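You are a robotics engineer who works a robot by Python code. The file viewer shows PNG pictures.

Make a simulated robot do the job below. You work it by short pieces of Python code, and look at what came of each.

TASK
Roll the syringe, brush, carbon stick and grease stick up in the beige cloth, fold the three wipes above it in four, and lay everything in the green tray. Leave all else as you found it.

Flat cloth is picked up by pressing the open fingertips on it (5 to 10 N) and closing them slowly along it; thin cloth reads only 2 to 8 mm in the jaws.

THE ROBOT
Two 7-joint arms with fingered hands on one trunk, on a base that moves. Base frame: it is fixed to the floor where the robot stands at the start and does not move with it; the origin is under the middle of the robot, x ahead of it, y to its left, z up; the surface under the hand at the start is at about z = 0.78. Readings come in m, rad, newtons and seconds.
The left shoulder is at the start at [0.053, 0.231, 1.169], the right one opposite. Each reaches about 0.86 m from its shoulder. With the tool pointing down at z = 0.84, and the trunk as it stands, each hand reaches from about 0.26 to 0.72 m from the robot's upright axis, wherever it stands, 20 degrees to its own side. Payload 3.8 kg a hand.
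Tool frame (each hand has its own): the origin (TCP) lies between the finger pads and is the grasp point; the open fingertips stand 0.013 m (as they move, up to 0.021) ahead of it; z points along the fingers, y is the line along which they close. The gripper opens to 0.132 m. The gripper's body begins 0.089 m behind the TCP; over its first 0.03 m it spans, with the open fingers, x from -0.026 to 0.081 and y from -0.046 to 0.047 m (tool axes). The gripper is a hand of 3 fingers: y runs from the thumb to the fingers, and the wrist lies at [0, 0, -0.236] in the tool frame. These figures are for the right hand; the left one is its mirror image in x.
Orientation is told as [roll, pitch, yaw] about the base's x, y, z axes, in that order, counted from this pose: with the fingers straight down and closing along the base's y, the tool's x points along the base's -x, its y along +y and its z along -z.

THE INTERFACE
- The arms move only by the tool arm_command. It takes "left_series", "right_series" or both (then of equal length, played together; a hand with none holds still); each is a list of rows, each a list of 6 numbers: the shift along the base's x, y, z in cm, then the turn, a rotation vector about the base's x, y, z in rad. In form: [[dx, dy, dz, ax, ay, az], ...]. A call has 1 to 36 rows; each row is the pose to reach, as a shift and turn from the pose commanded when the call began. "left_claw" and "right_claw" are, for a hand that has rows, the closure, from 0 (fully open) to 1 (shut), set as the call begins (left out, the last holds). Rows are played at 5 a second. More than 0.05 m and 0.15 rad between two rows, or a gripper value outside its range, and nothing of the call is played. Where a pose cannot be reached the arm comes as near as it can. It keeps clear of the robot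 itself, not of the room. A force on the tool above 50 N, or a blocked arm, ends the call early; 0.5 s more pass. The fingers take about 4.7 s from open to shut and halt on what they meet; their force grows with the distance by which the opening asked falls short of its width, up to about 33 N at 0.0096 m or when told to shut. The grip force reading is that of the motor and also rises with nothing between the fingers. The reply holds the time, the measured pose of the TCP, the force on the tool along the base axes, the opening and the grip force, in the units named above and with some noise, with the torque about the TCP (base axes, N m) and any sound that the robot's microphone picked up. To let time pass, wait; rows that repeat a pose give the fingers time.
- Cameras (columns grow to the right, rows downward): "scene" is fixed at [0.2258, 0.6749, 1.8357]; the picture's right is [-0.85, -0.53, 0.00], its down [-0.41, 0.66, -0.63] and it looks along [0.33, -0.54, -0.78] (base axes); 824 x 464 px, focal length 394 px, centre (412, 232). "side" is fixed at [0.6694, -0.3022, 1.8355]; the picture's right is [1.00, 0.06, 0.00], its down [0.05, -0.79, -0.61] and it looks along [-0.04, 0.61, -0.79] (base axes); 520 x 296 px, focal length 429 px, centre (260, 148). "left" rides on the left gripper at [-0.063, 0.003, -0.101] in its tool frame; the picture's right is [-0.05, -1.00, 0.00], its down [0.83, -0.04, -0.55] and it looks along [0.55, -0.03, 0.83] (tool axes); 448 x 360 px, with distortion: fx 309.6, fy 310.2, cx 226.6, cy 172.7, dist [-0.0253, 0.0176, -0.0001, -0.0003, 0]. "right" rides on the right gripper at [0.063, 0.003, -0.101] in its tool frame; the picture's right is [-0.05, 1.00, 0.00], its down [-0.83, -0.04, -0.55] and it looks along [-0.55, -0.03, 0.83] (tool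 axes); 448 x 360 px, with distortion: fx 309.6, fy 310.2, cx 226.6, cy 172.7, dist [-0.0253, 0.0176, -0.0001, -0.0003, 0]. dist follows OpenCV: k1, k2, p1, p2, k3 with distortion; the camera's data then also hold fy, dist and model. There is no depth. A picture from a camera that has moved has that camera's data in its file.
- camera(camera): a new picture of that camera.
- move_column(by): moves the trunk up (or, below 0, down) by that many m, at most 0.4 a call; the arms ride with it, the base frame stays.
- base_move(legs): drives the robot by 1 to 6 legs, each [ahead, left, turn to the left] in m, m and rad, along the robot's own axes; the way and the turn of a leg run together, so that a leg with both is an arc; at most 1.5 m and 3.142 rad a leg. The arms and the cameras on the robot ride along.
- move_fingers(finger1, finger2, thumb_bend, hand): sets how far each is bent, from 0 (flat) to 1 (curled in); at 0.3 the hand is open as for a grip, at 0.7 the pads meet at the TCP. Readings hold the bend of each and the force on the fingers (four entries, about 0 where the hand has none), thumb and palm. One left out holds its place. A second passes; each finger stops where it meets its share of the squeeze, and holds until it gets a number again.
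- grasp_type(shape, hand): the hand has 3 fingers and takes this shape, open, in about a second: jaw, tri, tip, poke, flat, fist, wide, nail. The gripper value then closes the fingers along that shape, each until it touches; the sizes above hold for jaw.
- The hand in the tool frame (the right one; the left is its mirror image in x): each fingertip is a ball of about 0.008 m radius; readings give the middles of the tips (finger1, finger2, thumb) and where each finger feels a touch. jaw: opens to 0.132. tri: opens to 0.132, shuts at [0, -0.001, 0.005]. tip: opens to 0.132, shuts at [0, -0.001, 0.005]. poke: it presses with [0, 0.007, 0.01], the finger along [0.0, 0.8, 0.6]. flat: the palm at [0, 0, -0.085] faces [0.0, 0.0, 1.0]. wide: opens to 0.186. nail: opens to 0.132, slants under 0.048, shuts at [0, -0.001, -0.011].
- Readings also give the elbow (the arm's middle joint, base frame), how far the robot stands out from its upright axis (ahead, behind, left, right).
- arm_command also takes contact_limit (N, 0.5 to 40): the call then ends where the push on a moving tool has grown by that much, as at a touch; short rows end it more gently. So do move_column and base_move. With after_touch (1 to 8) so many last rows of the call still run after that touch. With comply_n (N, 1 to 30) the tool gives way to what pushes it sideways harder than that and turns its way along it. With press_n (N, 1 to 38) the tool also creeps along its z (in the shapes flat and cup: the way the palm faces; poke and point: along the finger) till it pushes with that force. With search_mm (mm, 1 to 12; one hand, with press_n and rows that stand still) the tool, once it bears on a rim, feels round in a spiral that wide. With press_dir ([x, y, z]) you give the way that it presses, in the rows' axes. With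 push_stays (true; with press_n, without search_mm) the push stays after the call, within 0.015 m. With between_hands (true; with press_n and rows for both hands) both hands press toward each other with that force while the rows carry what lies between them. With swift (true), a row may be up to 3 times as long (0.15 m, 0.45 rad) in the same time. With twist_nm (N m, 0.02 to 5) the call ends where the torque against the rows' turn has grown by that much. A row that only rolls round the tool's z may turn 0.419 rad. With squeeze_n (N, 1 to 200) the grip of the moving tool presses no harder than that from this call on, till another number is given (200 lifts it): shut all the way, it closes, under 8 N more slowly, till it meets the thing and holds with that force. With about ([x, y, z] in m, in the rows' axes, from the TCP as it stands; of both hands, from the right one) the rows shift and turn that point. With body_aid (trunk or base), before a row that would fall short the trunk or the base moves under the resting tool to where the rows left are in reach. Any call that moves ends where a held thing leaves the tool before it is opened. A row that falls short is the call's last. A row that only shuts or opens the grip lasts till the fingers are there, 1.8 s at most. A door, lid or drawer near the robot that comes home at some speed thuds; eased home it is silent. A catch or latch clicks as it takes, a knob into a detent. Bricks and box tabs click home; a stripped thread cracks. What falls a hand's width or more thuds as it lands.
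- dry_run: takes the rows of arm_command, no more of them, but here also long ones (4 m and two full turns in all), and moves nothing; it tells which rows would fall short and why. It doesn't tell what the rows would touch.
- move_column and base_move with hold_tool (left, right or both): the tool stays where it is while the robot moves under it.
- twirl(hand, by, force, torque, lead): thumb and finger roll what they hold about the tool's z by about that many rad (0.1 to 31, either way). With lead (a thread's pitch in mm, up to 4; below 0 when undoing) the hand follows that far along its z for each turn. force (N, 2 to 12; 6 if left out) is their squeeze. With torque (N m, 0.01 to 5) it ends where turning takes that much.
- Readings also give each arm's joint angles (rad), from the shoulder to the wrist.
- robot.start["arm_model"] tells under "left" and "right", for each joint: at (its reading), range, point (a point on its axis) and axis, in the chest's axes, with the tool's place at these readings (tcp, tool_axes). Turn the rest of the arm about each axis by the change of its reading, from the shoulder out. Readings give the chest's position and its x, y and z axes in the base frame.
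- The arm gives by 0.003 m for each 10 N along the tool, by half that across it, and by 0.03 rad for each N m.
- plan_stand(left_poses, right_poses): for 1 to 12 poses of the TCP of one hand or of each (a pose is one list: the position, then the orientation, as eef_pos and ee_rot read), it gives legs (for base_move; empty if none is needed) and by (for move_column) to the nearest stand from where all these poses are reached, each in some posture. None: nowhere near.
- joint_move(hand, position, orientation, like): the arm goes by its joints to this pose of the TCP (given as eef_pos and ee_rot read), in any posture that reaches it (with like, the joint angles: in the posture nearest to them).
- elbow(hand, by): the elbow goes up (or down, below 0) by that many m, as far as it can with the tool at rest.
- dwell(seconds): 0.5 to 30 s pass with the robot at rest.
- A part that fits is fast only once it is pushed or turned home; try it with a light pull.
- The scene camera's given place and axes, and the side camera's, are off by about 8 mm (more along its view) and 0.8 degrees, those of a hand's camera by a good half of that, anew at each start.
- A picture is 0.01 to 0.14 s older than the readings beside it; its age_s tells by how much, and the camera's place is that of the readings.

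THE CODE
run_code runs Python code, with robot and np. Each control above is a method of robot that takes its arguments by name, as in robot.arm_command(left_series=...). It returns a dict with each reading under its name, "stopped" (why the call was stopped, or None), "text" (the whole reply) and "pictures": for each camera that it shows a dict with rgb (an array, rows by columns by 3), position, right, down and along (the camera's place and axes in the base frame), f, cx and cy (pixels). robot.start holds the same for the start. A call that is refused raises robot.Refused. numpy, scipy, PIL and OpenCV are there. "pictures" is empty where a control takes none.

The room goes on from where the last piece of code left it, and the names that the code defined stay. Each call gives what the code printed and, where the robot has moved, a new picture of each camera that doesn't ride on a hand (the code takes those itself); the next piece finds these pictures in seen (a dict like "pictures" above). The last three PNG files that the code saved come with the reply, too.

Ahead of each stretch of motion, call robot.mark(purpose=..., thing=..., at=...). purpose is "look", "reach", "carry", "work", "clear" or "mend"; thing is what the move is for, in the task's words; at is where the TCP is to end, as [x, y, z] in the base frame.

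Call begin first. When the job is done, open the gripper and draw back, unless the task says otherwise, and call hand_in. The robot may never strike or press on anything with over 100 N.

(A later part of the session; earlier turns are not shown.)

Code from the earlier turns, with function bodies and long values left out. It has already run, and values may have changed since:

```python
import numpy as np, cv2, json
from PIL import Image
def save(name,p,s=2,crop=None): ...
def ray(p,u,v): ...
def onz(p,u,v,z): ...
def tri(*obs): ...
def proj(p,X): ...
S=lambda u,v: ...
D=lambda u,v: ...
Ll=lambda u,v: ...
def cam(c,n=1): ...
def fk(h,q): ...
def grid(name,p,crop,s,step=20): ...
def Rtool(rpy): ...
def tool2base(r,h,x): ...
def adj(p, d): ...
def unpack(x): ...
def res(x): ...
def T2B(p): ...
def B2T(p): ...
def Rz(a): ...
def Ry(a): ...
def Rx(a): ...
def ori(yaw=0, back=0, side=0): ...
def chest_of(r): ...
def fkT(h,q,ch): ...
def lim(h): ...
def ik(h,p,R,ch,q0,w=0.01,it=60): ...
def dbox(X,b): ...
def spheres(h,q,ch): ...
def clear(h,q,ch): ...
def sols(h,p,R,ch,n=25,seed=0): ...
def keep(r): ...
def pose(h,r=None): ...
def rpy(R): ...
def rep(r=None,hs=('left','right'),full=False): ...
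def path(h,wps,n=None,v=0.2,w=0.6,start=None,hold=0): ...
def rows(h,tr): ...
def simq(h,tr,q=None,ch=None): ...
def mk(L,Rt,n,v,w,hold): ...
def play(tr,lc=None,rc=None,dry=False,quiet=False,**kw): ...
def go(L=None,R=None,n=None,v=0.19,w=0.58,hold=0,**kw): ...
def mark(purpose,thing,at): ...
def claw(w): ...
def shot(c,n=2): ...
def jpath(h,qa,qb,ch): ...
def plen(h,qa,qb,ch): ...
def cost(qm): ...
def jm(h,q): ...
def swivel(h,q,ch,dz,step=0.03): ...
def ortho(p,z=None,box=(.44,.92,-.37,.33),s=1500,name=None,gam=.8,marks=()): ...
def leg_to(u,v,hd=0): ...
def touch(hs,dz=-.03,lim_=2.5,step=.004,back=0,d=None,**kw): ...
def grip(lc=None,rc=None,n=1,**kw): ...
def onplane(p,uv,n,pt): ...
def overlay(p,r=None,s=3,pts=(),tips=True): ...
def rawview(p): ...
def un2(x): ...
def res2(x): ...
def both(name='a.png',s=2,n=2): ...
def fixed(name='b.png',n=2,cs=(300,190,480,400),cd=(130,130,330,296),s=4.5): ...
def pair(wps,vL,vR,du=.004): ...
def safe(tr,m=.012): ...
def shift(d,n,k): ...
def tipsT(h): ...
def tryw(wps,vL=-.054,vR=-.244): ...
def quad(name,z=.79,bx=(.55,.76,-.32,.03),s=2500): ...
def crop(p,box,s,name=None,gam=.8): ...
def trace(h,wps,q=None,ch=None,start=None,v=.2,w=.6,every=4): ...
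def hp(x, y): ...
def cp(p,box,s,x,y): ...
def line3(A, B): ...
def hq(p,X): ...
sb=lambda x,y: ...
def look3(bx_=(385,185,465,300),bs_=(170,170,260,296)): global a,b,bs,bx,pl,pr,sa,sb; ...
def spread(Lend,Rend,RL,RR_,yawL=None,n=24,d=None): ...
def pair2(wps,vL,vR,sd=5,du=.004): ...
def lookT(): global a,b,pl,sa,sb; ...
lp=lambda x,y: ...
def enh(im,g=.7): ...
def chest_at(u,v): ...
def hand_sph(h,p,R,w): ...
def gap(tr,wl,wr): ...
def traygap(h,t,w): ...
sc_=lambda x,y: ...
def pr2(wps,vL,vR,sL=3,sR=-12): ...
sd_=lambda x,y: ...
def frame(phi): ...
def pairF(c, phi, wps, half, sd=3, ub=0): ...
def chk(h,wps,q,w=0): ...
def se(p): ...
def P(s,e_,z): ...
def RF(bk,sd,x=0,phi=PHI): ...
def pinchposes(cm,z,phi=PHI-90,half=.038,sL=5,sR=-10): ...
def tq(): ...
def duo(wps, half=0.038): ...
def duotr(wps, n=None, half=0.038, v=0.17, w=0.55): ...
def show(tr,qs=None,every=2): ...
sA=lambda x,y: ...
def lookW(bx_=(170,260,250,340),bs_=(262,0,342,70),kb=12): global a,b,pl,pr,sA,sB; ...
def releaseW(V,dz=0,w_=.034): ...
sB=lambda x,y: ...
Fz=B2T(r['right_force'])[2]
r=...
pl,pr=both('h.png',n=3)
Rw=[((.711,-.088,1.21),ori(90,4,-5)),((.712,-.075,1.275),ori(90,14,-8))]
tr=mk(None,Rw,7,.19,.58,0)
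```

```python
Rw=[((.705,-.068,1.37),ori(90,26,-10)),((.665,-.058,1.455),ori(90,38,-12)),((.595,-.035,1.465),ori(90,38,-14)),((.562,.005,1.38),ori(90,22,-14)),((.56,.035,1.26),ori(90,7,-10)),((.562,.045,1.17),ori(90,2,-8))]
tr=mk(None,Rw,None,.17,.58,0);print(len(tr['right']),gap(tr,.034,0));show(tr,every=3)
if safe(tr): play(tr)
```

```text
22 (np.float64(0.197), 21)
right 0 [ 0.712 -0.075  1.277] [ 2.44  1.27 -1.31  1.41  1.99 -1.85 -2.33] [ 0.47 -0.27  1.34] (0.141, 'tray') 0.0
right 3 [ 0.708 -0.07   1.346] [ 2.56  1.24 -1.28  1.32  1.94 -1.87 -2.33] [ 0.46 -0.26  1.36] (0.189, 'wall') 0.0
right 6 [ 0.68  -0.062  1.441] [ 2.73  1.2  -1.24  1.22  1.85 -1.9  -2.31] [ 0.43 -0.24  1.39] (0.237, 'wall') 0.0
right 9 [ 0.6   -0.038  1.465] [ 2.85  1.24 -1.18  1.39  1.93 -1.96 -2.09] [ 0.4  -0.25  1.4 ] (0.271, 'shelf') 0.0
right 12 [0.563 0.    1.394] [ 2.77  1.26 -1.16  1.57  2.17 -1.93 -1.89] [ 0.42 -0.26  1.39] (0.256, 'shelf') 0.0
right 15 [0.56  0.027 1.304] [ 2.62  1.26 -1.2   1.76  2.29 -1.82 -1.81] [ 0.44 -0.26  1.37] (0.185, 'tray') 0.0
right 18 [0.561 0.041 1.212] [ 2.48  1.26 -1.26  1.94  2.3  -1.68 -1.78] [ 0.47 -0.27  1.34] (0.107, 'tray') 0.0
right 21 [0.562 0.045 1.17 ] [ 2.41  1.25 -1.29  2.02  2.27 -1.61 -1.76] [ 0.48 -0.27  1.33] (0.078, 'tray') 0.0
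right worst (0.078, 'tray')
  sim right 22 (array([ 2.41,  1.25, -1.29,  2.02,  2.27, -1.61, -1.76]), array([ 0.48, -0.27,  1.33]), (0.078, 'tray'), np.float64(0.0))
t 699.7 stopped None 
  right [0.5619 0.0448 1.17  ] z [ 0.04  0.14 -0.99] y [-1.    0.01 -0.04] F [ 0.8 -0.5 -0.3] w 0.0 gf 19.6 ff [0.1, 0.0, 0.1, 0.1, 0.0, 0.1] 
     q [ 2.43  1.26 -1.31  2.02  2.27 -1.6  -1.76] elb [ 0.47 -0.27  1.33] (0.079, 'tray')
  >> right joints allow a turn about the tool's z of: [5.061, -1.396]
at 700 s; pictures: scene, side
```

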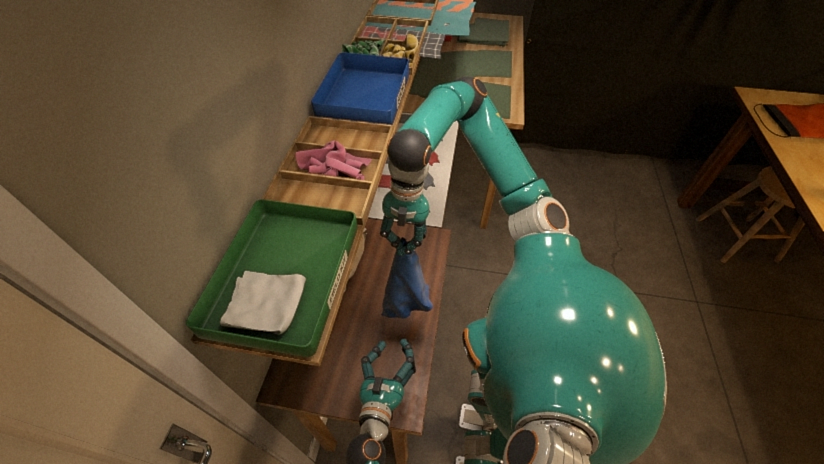

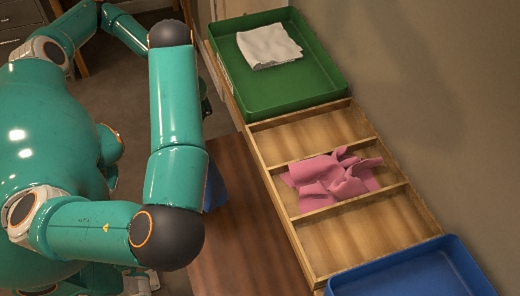

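```python
def lookH(bx_=(350,215,450,345),bs_=(150,120,250,250)):
    lookW(bx_,bs_,8)
lookH()
```

```text
at 706 s; pictures: h.png, a.png
```

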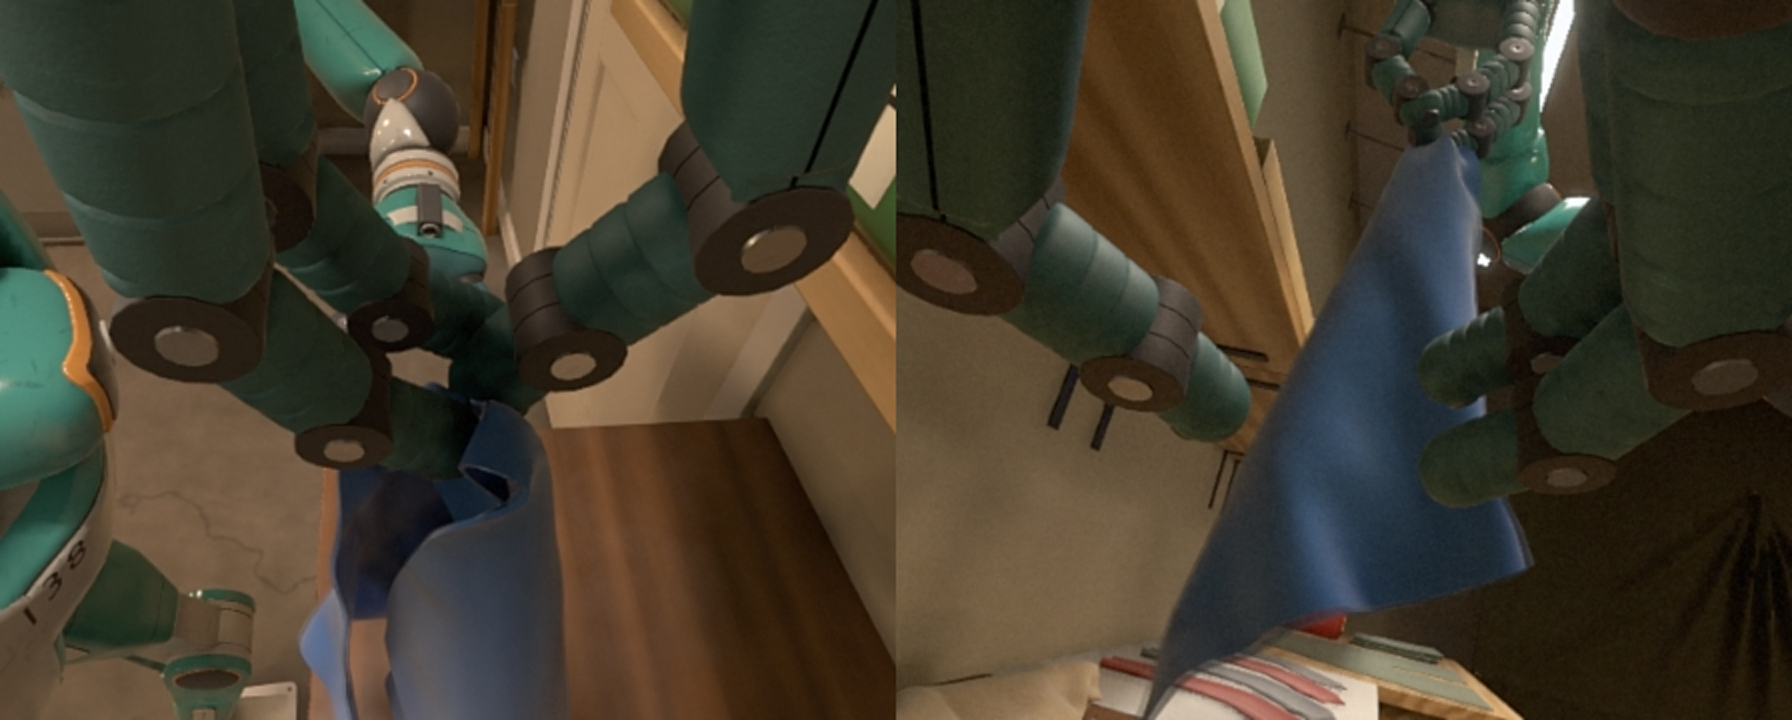

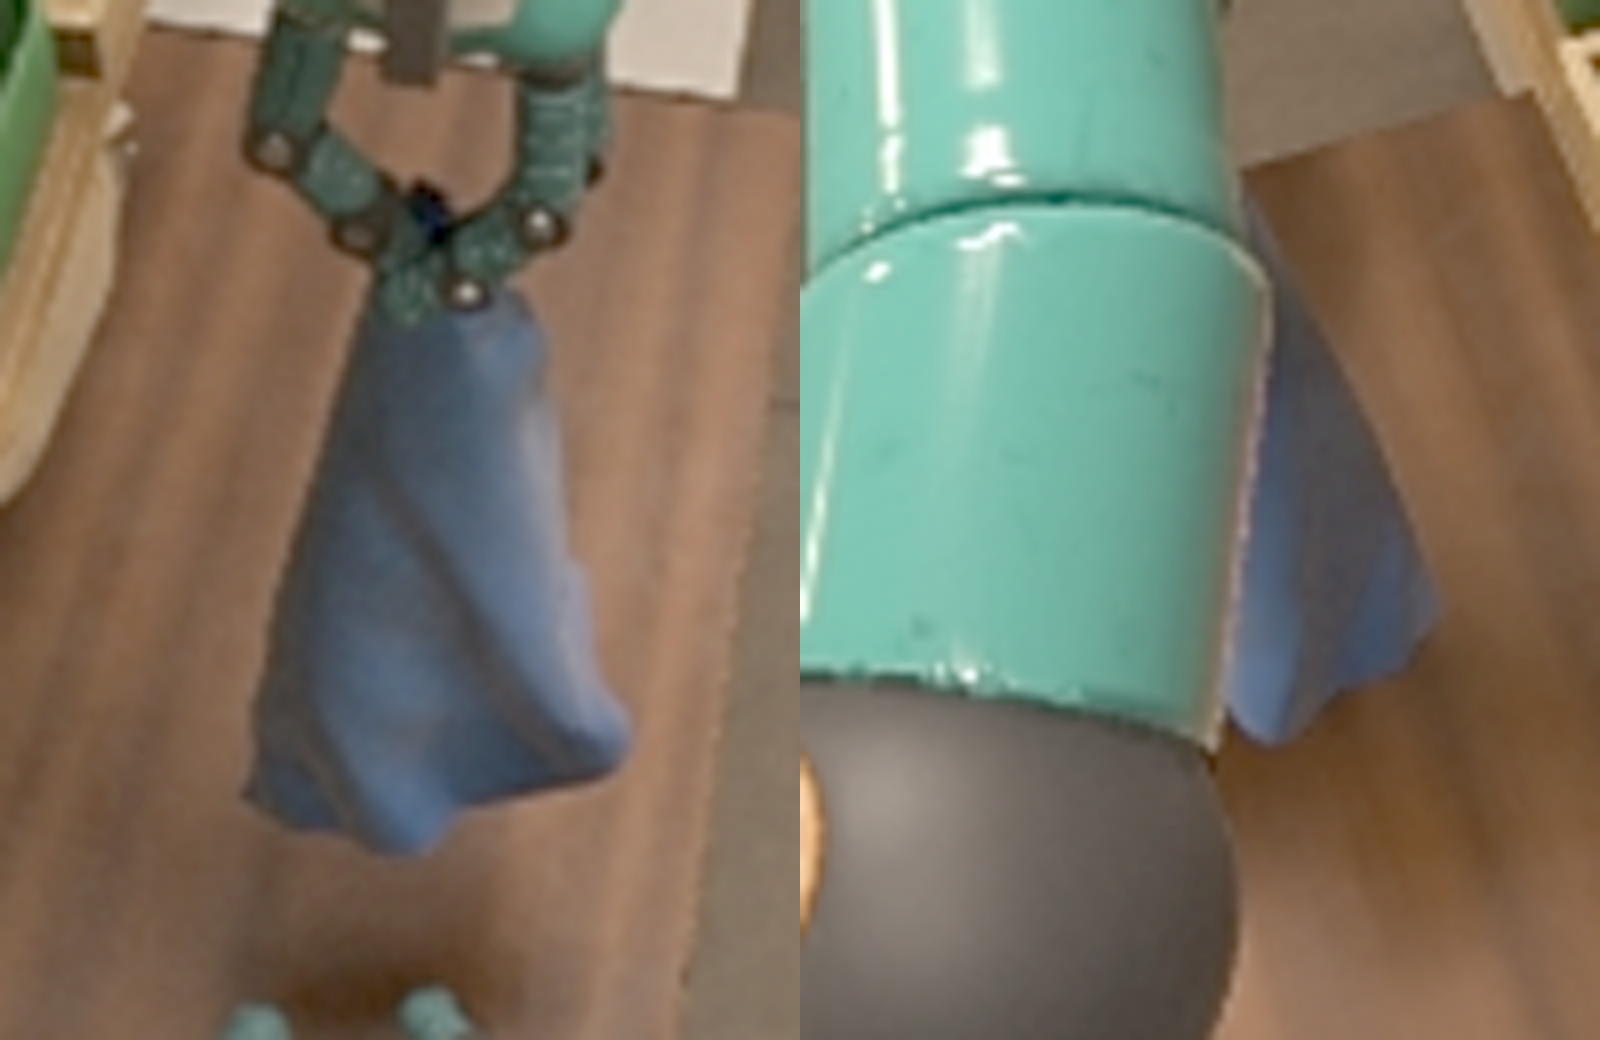

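```python
lookH((360,225,450,335),(165,130,255,240))
im=cv2.resize(pr['rgb'][:190,150:400],None,fx=5,fy=5,interpolation=cv2.INTER_CUBIC)[::-1,::-1]
im2=cv2.resize(pl['rgb'][:190,100:350],None,fx=5,fy=5,interpolation=cv2.INTER_CUBIC)[::-1,::-1]
Image.fromarray((255*(np.hstack([im[:,200:1150],im2[:,:950]])/255.)**.6).astype(np.uint8)).save('z.png')
```

```text
at 706 s; pictures: h.png, a.png, z.png
```

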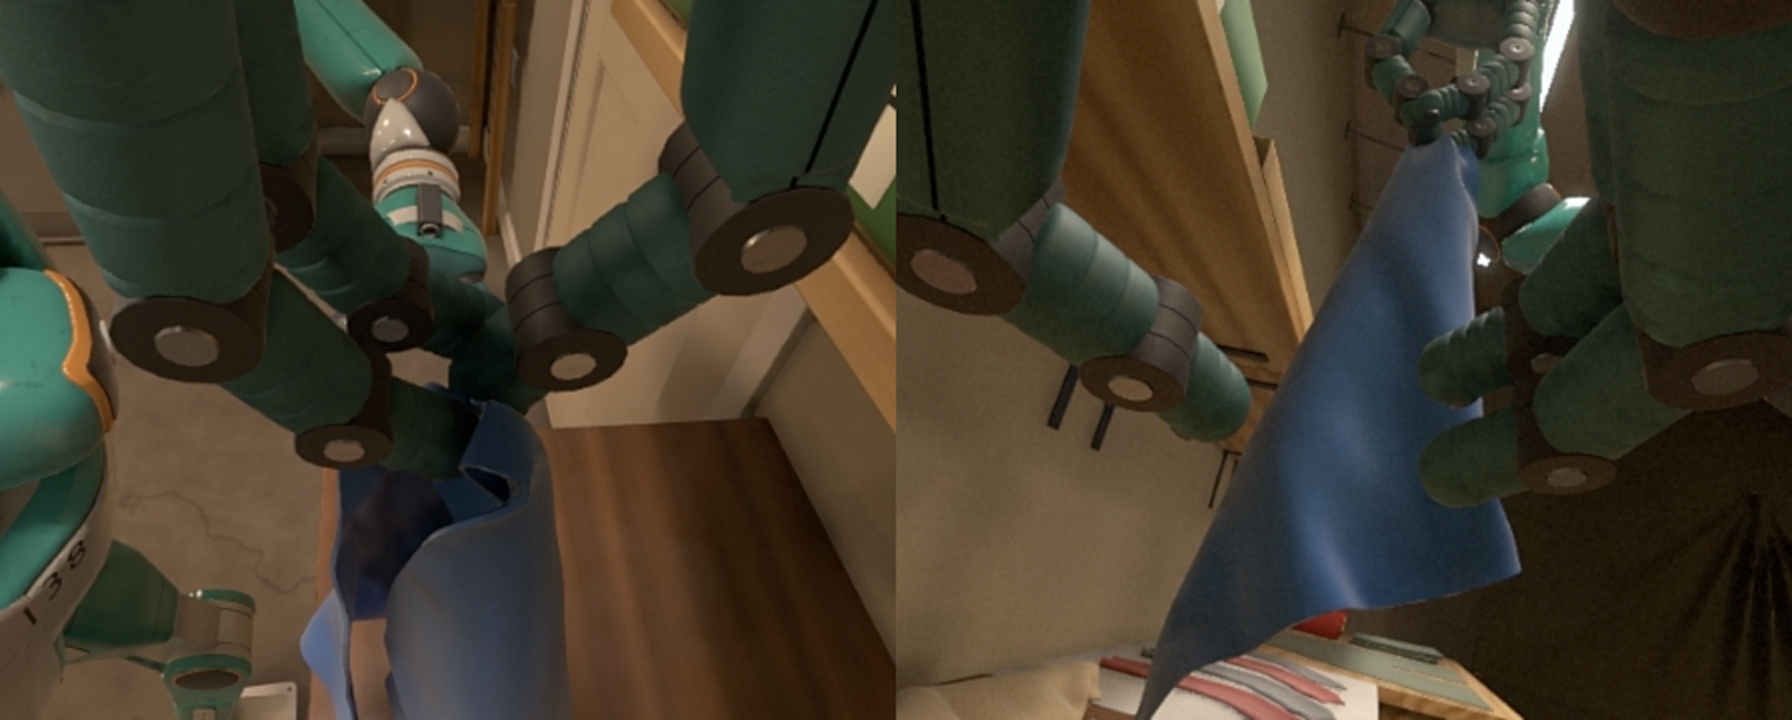

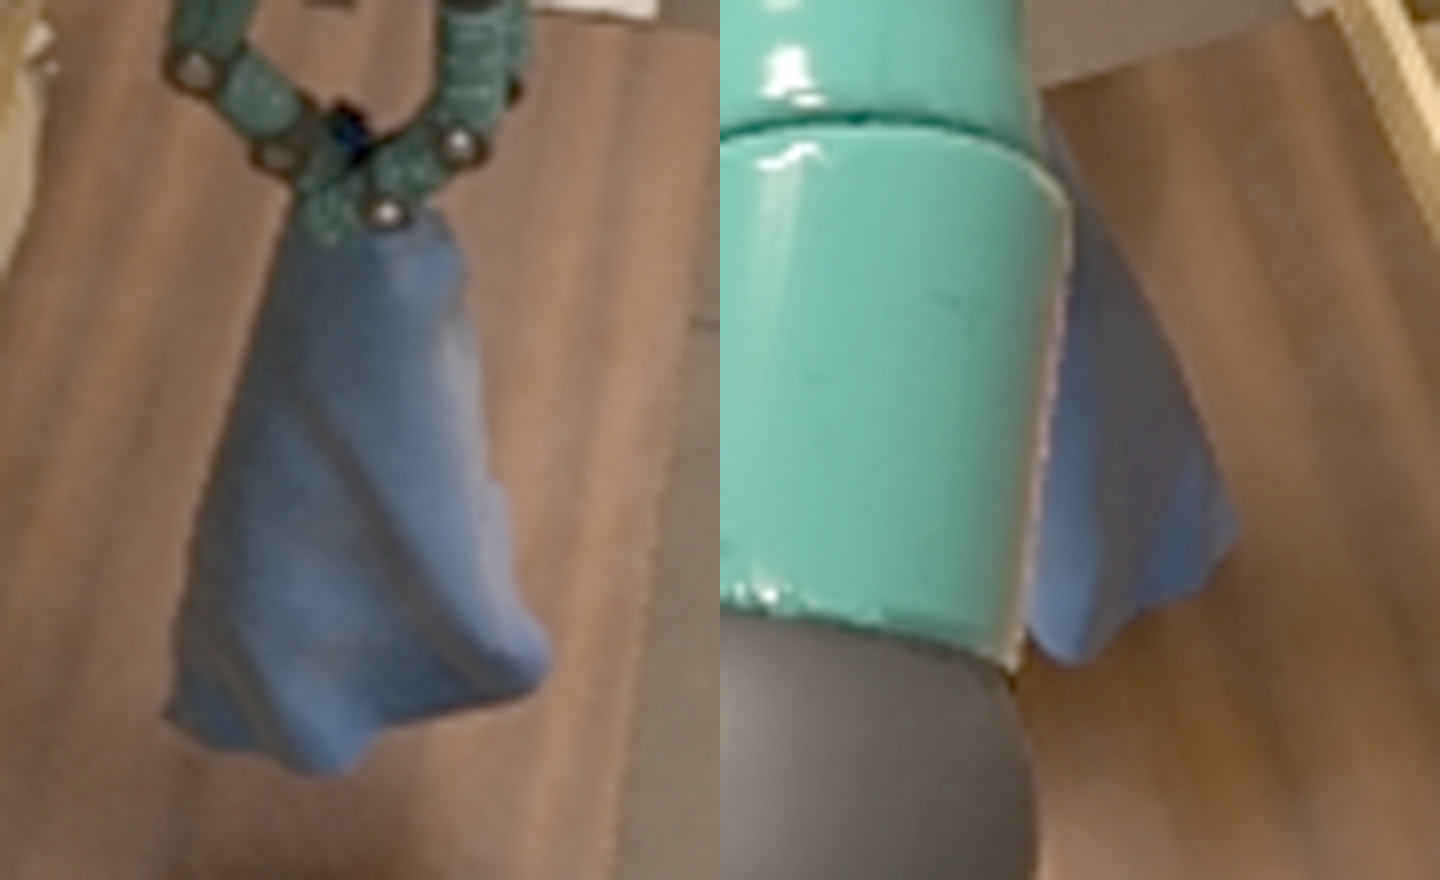

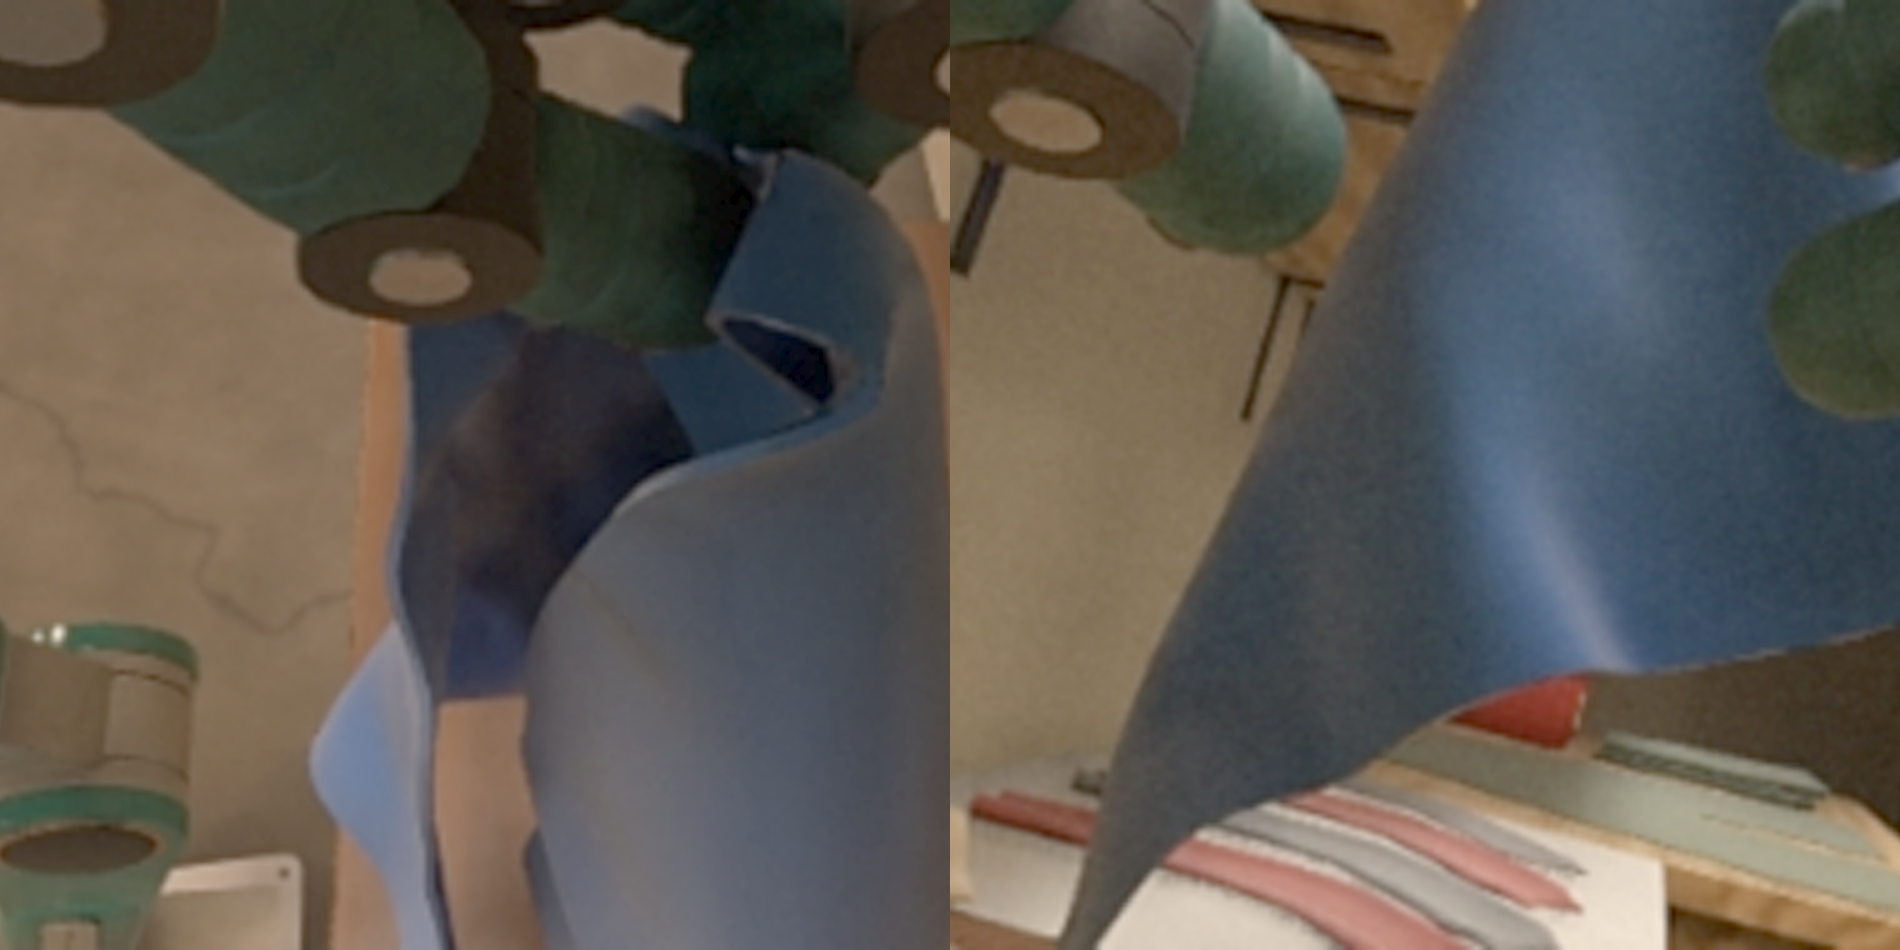

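```python
p0=pose('right')[0]
Rw=[(p0,ori(y,2,-8)) for y in(35,-20,-70)]
tr=mk(None,Rw,16,.19,.58,0)
if safe(tr):
    mark('work','blue wipe',p0);play(tr)
```

```text
sim right 16 (array([ 2.82,  1.26, -1.83,  2.02,  2.41, -1.41,  0.83]), array([ 0.42, -0.26,  1.39]), (0.078, 'tray'), np.float64(0.0002))
t 709.0 stopped None 
  right [0.562  0.0448 1.1697] z [ 0.04  0.14 -0.99] y [0.94 0.34 0.08] F [ 0.6 -0.6 -0.3] w 0.0 gf 19.9 ff [0.0, 0.0, 0.0, 0.0, 0.0, 0.1] 
     q [ 2.63  1.27 -1.59  2.02  2.34 -1.49  0.92] elb [ 0.45 -0.26  1.36] (0.078, 'tray')
  >> right joints allow a turn about the tool's z of: [2.094, -4.189]
at 709 s; pictures: scene, side
```

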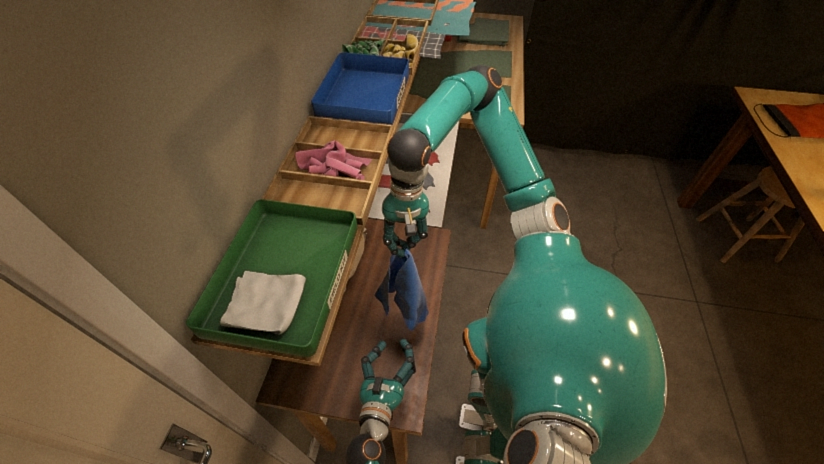

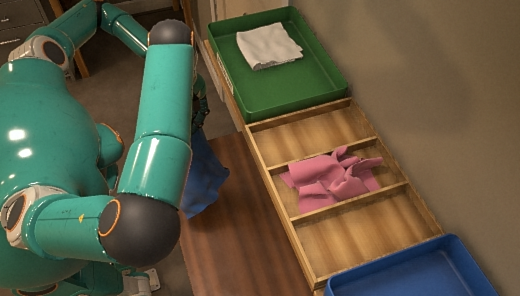

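```python
lookH((360,225,450,335),(165,130,255,240))
```

```text
at 717 s; pictures: h.png, a.png
```

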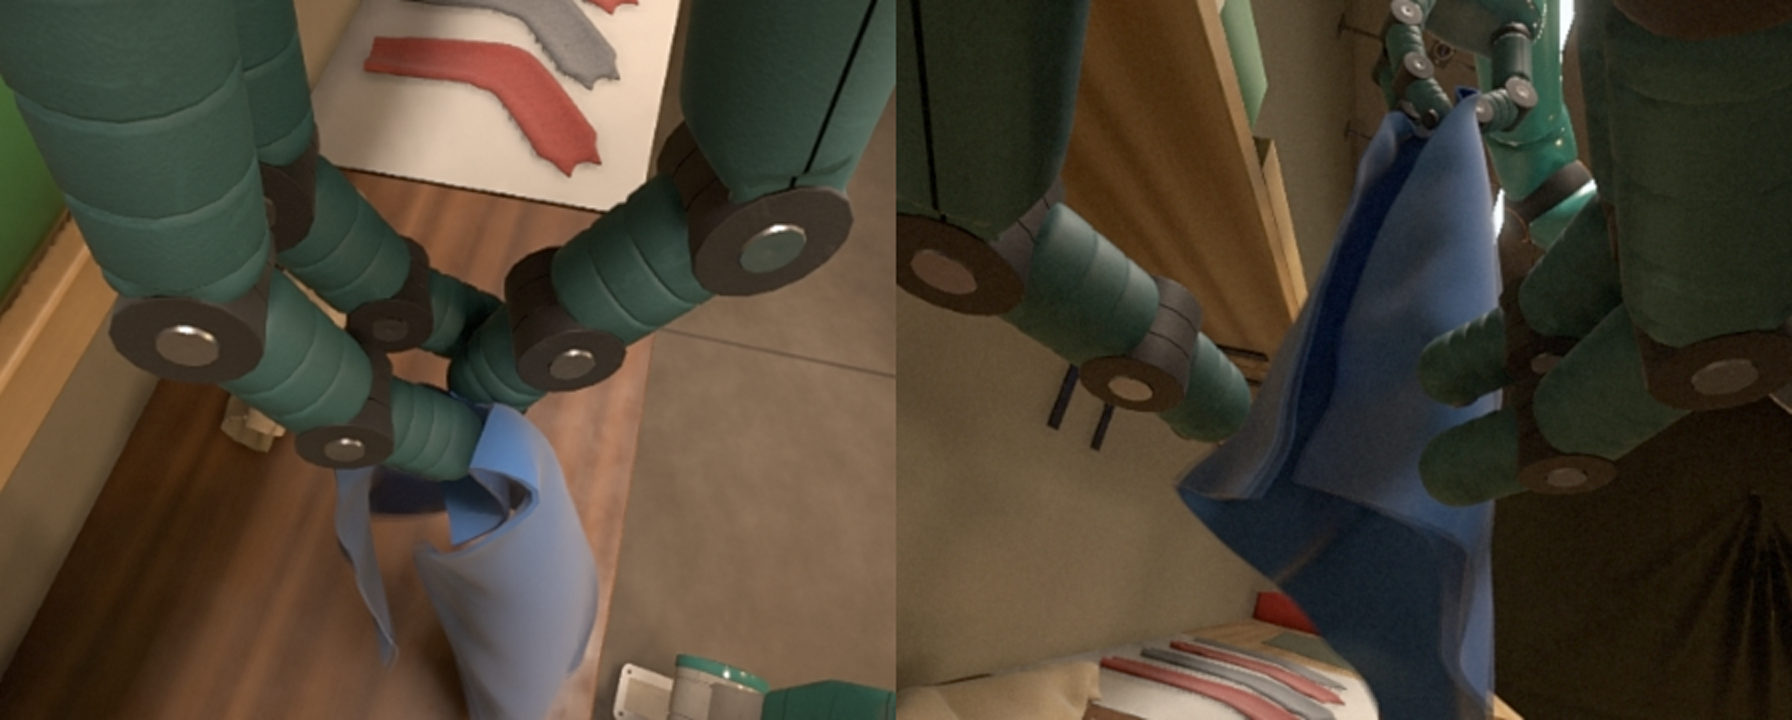

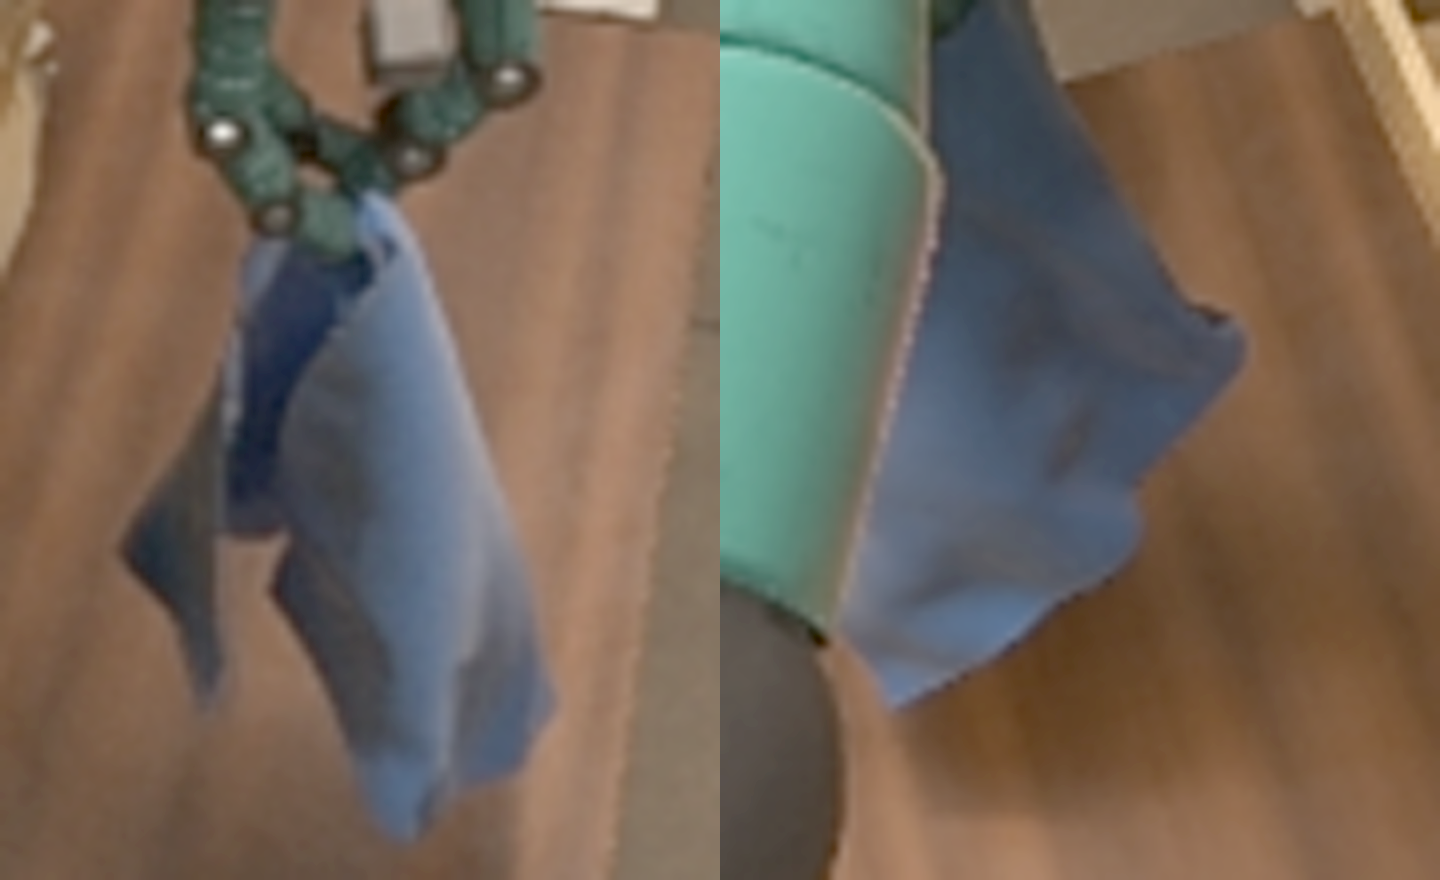

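```python
lookH((360,225,450,335),(165,130,255,240))
```

```text
at 717 s; pictures: h.png, a.png
```

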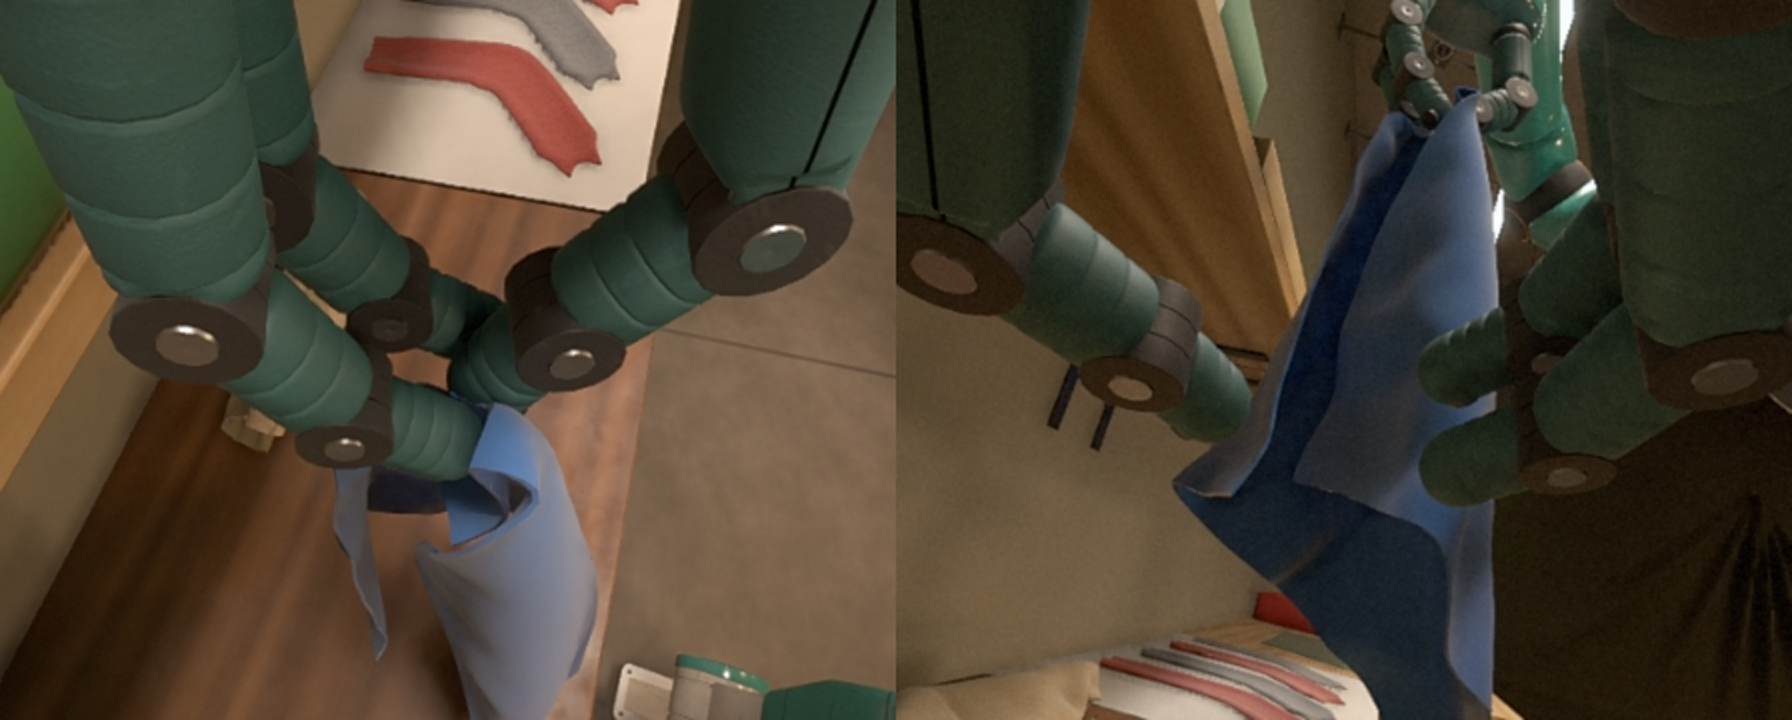

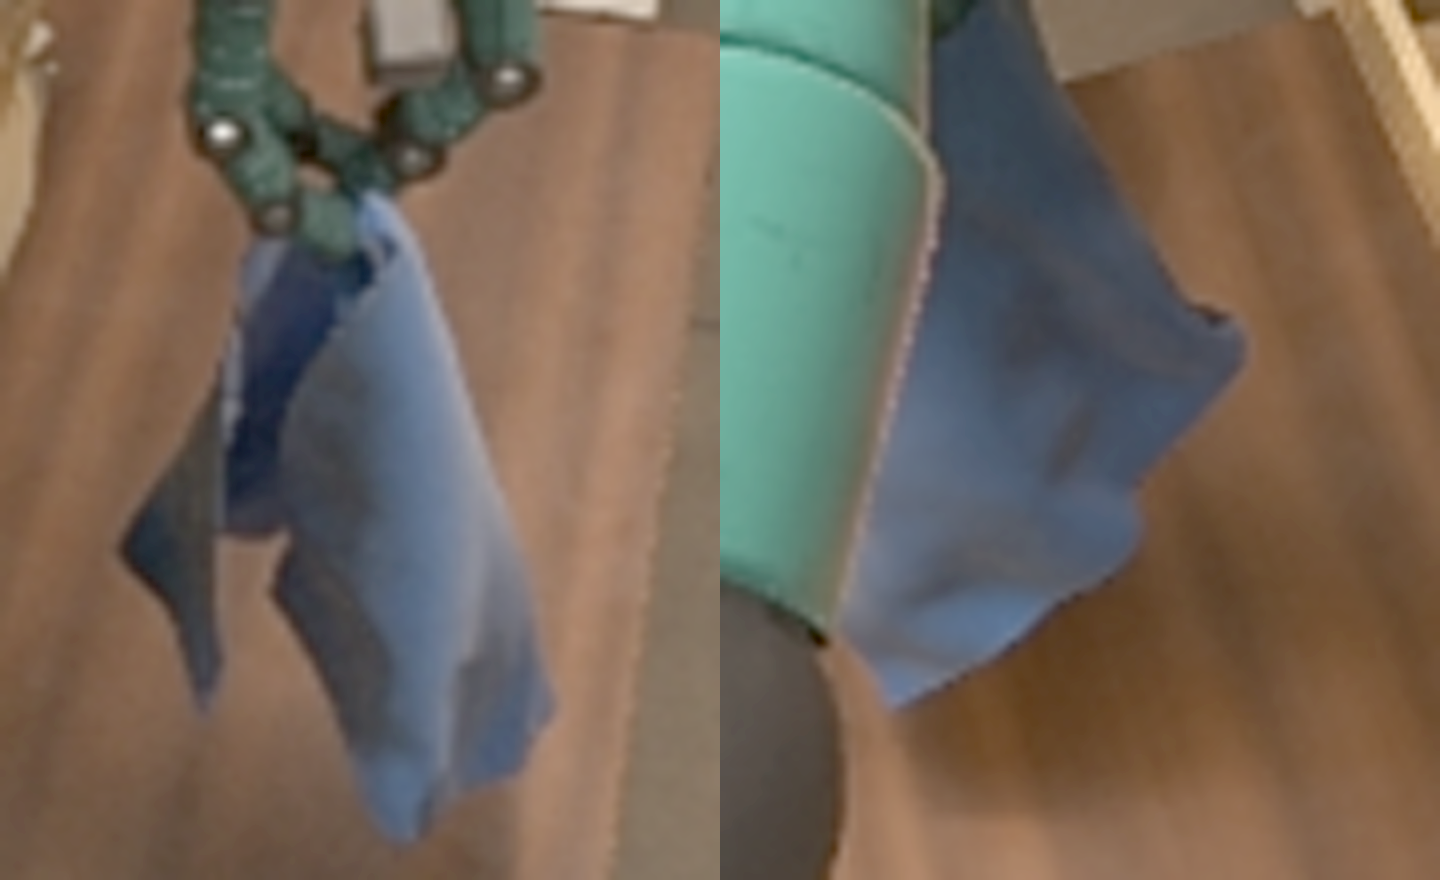

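```python
print('B',tri(hp(378,660),hp(1232,496)),tri(hp(378,660),hp(1232,496),sA(205,712)))
print('lobe',tri(hp(1173,485),sA(117,550)))
print('edge bump',tri(hp(386,638),hp(1268,447)))
print('C',tri(hp(1295,480),sA(275,595)),tri(hp(1295,480),hp(416,550)))
print('lobe2',tri(hp(1478,695),sA(405,842)))
# points of the flap along the right camera's silhouette, at guessed heights
for x,y in[(378,660),(365,615),(350,575),(335,530)]: print([onz(*hp(x,y),z).round(3).tolist() for z in(.94,.96)])
```

```text
B (array([0.5976, 0.1039, 0.9581]), [0.0001859727096704046, 0.00018597270967055923]) (array([0.5979, 0.1024, 0.959 ]), [0.0015779154288441339, 0.0007289471881195467, 0.0016756641351275928])
lobe (array([0.6369, 0.0515, 0.9619]), [0.00046104891503604957, 0.0004610489150359328])
edge bump (array([0.5931, 0.0935, 0.9782]), [0.00035998215717333615, 0.00035998215717330617])
C (array([0.5843, 0.065 , 0.9729]), [0.0008802642103400816, 0.0008802642103401808]) (array([0.5899, 0.0519, 0.9752]), [0.0025754913054505516, 0.00257549130545045])
lobe2 (array([0.5243, 0.1177, 0.9221]), [0.00976533627990665, 0.009765336279906677])
[[0.6, 0.104, 0.94], [0.597, 0.104, 0.96]]
[[0.614, 0.086, 0.94], [0.61, 0.087, 0.96]]
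[[0.628, 0.069, 0.94], [0.623, 0.071, 0.96]]
[[0.645, 0.049, 0.94], [0.639, 0.052, 0.96]]
at 717 s; pictures: none, as the robot has not moved
```

```python
def epi(o1,f2,poly):
    best=None
    for (x0,y0),(x1,y1) in zip(poly,poly[1:]):
        for t in np.linspace(0,1,30):
            X,er=tri(o1,f2(x0+(x1-x0)*t,y0+(y1-y0)*t))
            if best is None or er[0]<best[1]:best=(X.round(3),round(er[0],4))
    return best
poly=[(275,595),(320,680),(350,760),(375,820),(405,842),(440,815)]
for xy in[(1340,497),(1390,515),(1425,535),(1447,570),(1450,640),(1478,695)]: print(xy,epi(hp(*xy),sA,poly))
RLg=Rz(25)@ori(98,0,76);pg=np.array([.6035,.087,.977])
print(RLg.round(2));X,r_=hand_sph('left',pg,RLg,.028);print(X[[0,3,6,12,15,18,24,27,30]].round(3))
Lw=[(pg-.05*RLg[:,2],RLg),(pg,RLg)];tr=mk(Lw,None,10,.19,.58,0);print(gap(tr,.028,0));show(tr,every=3)
```

```text
(1340, 497) (array([0.565, 0.088, 0.967]), 0.0001)
(1390, 515) (array([0.547, 0.118, 0.962]), 0.0)
(1425, 535) (array([0.536, 0.128, 0.957]), 0.0001)
(1447, 570) (array([0.529, 0.124, 0.95 ]), 0.0)
(1450, 640) (array([0.524, 0.109, 0.932]), 0.0005)
(1478, 695) (array([0.519, 0.105, 0.92 ]), 0.0063)
[[ 0.23 -0.88  0.41]
 [-0.16 -0.45 -0.88]
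 [ 0.96  0.14 -0.24]]
[[0.626 0.093 0.973]
 [0.629 0.112 0.975]
 [0.632 0.146 0.98 ]
 [0.572 0.079 0.996]
 [0.544 0.098 1.005]
 [0.583 0.074 0.967]
 [0.539 0.102 0.982]
 [0.578 0.188 1.   ]
 [0.552 0.197 1.007]]
(np.float64(0.148), 9)
left 0 [0.562 0.185 0.977] [ 0.9   1.33 -0.83  2.32  2.35 -0.41 -2.57] [0.42 0.68 1.07] (0.111, 'shelf') 0.0
left 3 [0.569 0.167 0.988] [ 1.44  1.43 -1.49  2.49  2.13  0.12 -2.27] [0.45 0.66 1.15] (0.118, 'shelf') 0.0001
left 5 [0.578 0.144 0.989] [ 2.33  0.98 -2.55  2.49  2.06  0.91 -1.94] [0.54 0.52 1.29] (0.119, 'shelf') 0.0078
left 6 [0.583 0.131 0.989] [ 2.32  0.88 -2.55  2.49  2.15  1.01 -1.96] [0.56 0.49 1.29] (0.113, 'shelf') 0.1116
left 7 [0.59  0.115 0.986] [ 2.39  0.75 -2.55  2.49  2.29  1.12 -1.95] [0.56 0.45 1.31] (0.097, 'shelf') 0.0022
left 9 [0.604 0.087 0.977] [ 2.37  0.67 -2.48  2.42  2.37  1.12 -1.95] [0.57 0.42 1.3 ] (0.075, 'shelf') 0.0
left worst (0.075, 'shelf')
at 717 s; pictures: none, as the robot has not moved
```

```python
RLg=Rz(12)@ori(100,0,76);pg=np.array([.602,.083,.977])
Lw=[(pg-.04*RLg[:,2]+[.002,0,-.005],Rz(8)@ori(100,0,76)),(pg,RLg)];tr=mk(Lw,None,11,.19,.58,0);print(gap(tr,.03,0))
if safe(tr):
    mark('reach','blue wipe',pg);play(tr,lc=claw(.03))
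```

```text
(np.float64(0.148), 10)
  sim left 11 (array([ 1.79,  1.09, -1.8 ,  2.3 ,  2.27,  0.34, -2.26]), array([0.55, 0.57, 1.17]), (0.091, 'shelf'), np.float64(0.0002))
t 719.2 stopped None 
  left [0.6026 0.0829 0.9774] z [ 0.2  -0.95 -0.24] y [-0.95 -0.25  0.17] F [-0.4  0.3  0.2] w 0.0302 gf 0.0 ff [0.1, 0.0, 0.0, 0.0, 0.1, 0.0] 
     q [ 1.84  1.08 -1.85  2.31  2.22  0.37 -2.19] elb [0.55 0.57 1.18] (0.088, 'shelf')
  >> left joints allow a turn about the tool's z of: [1.222, -5.934]
at 719 s; pictures: scene, side
```

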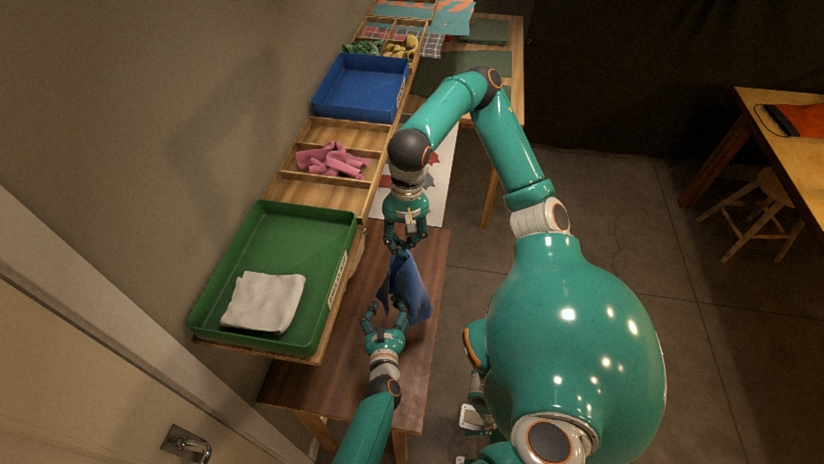

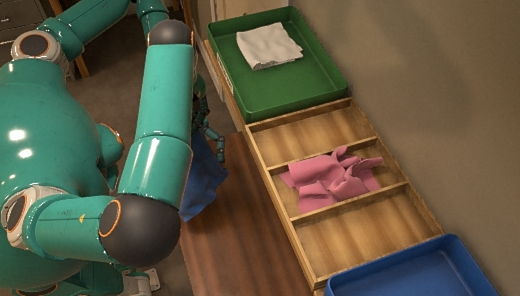

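```python
lookH((360,245,450,355),(165,110,255,220))
```

```text
at 719 s; pictures: h.png, a.png
```

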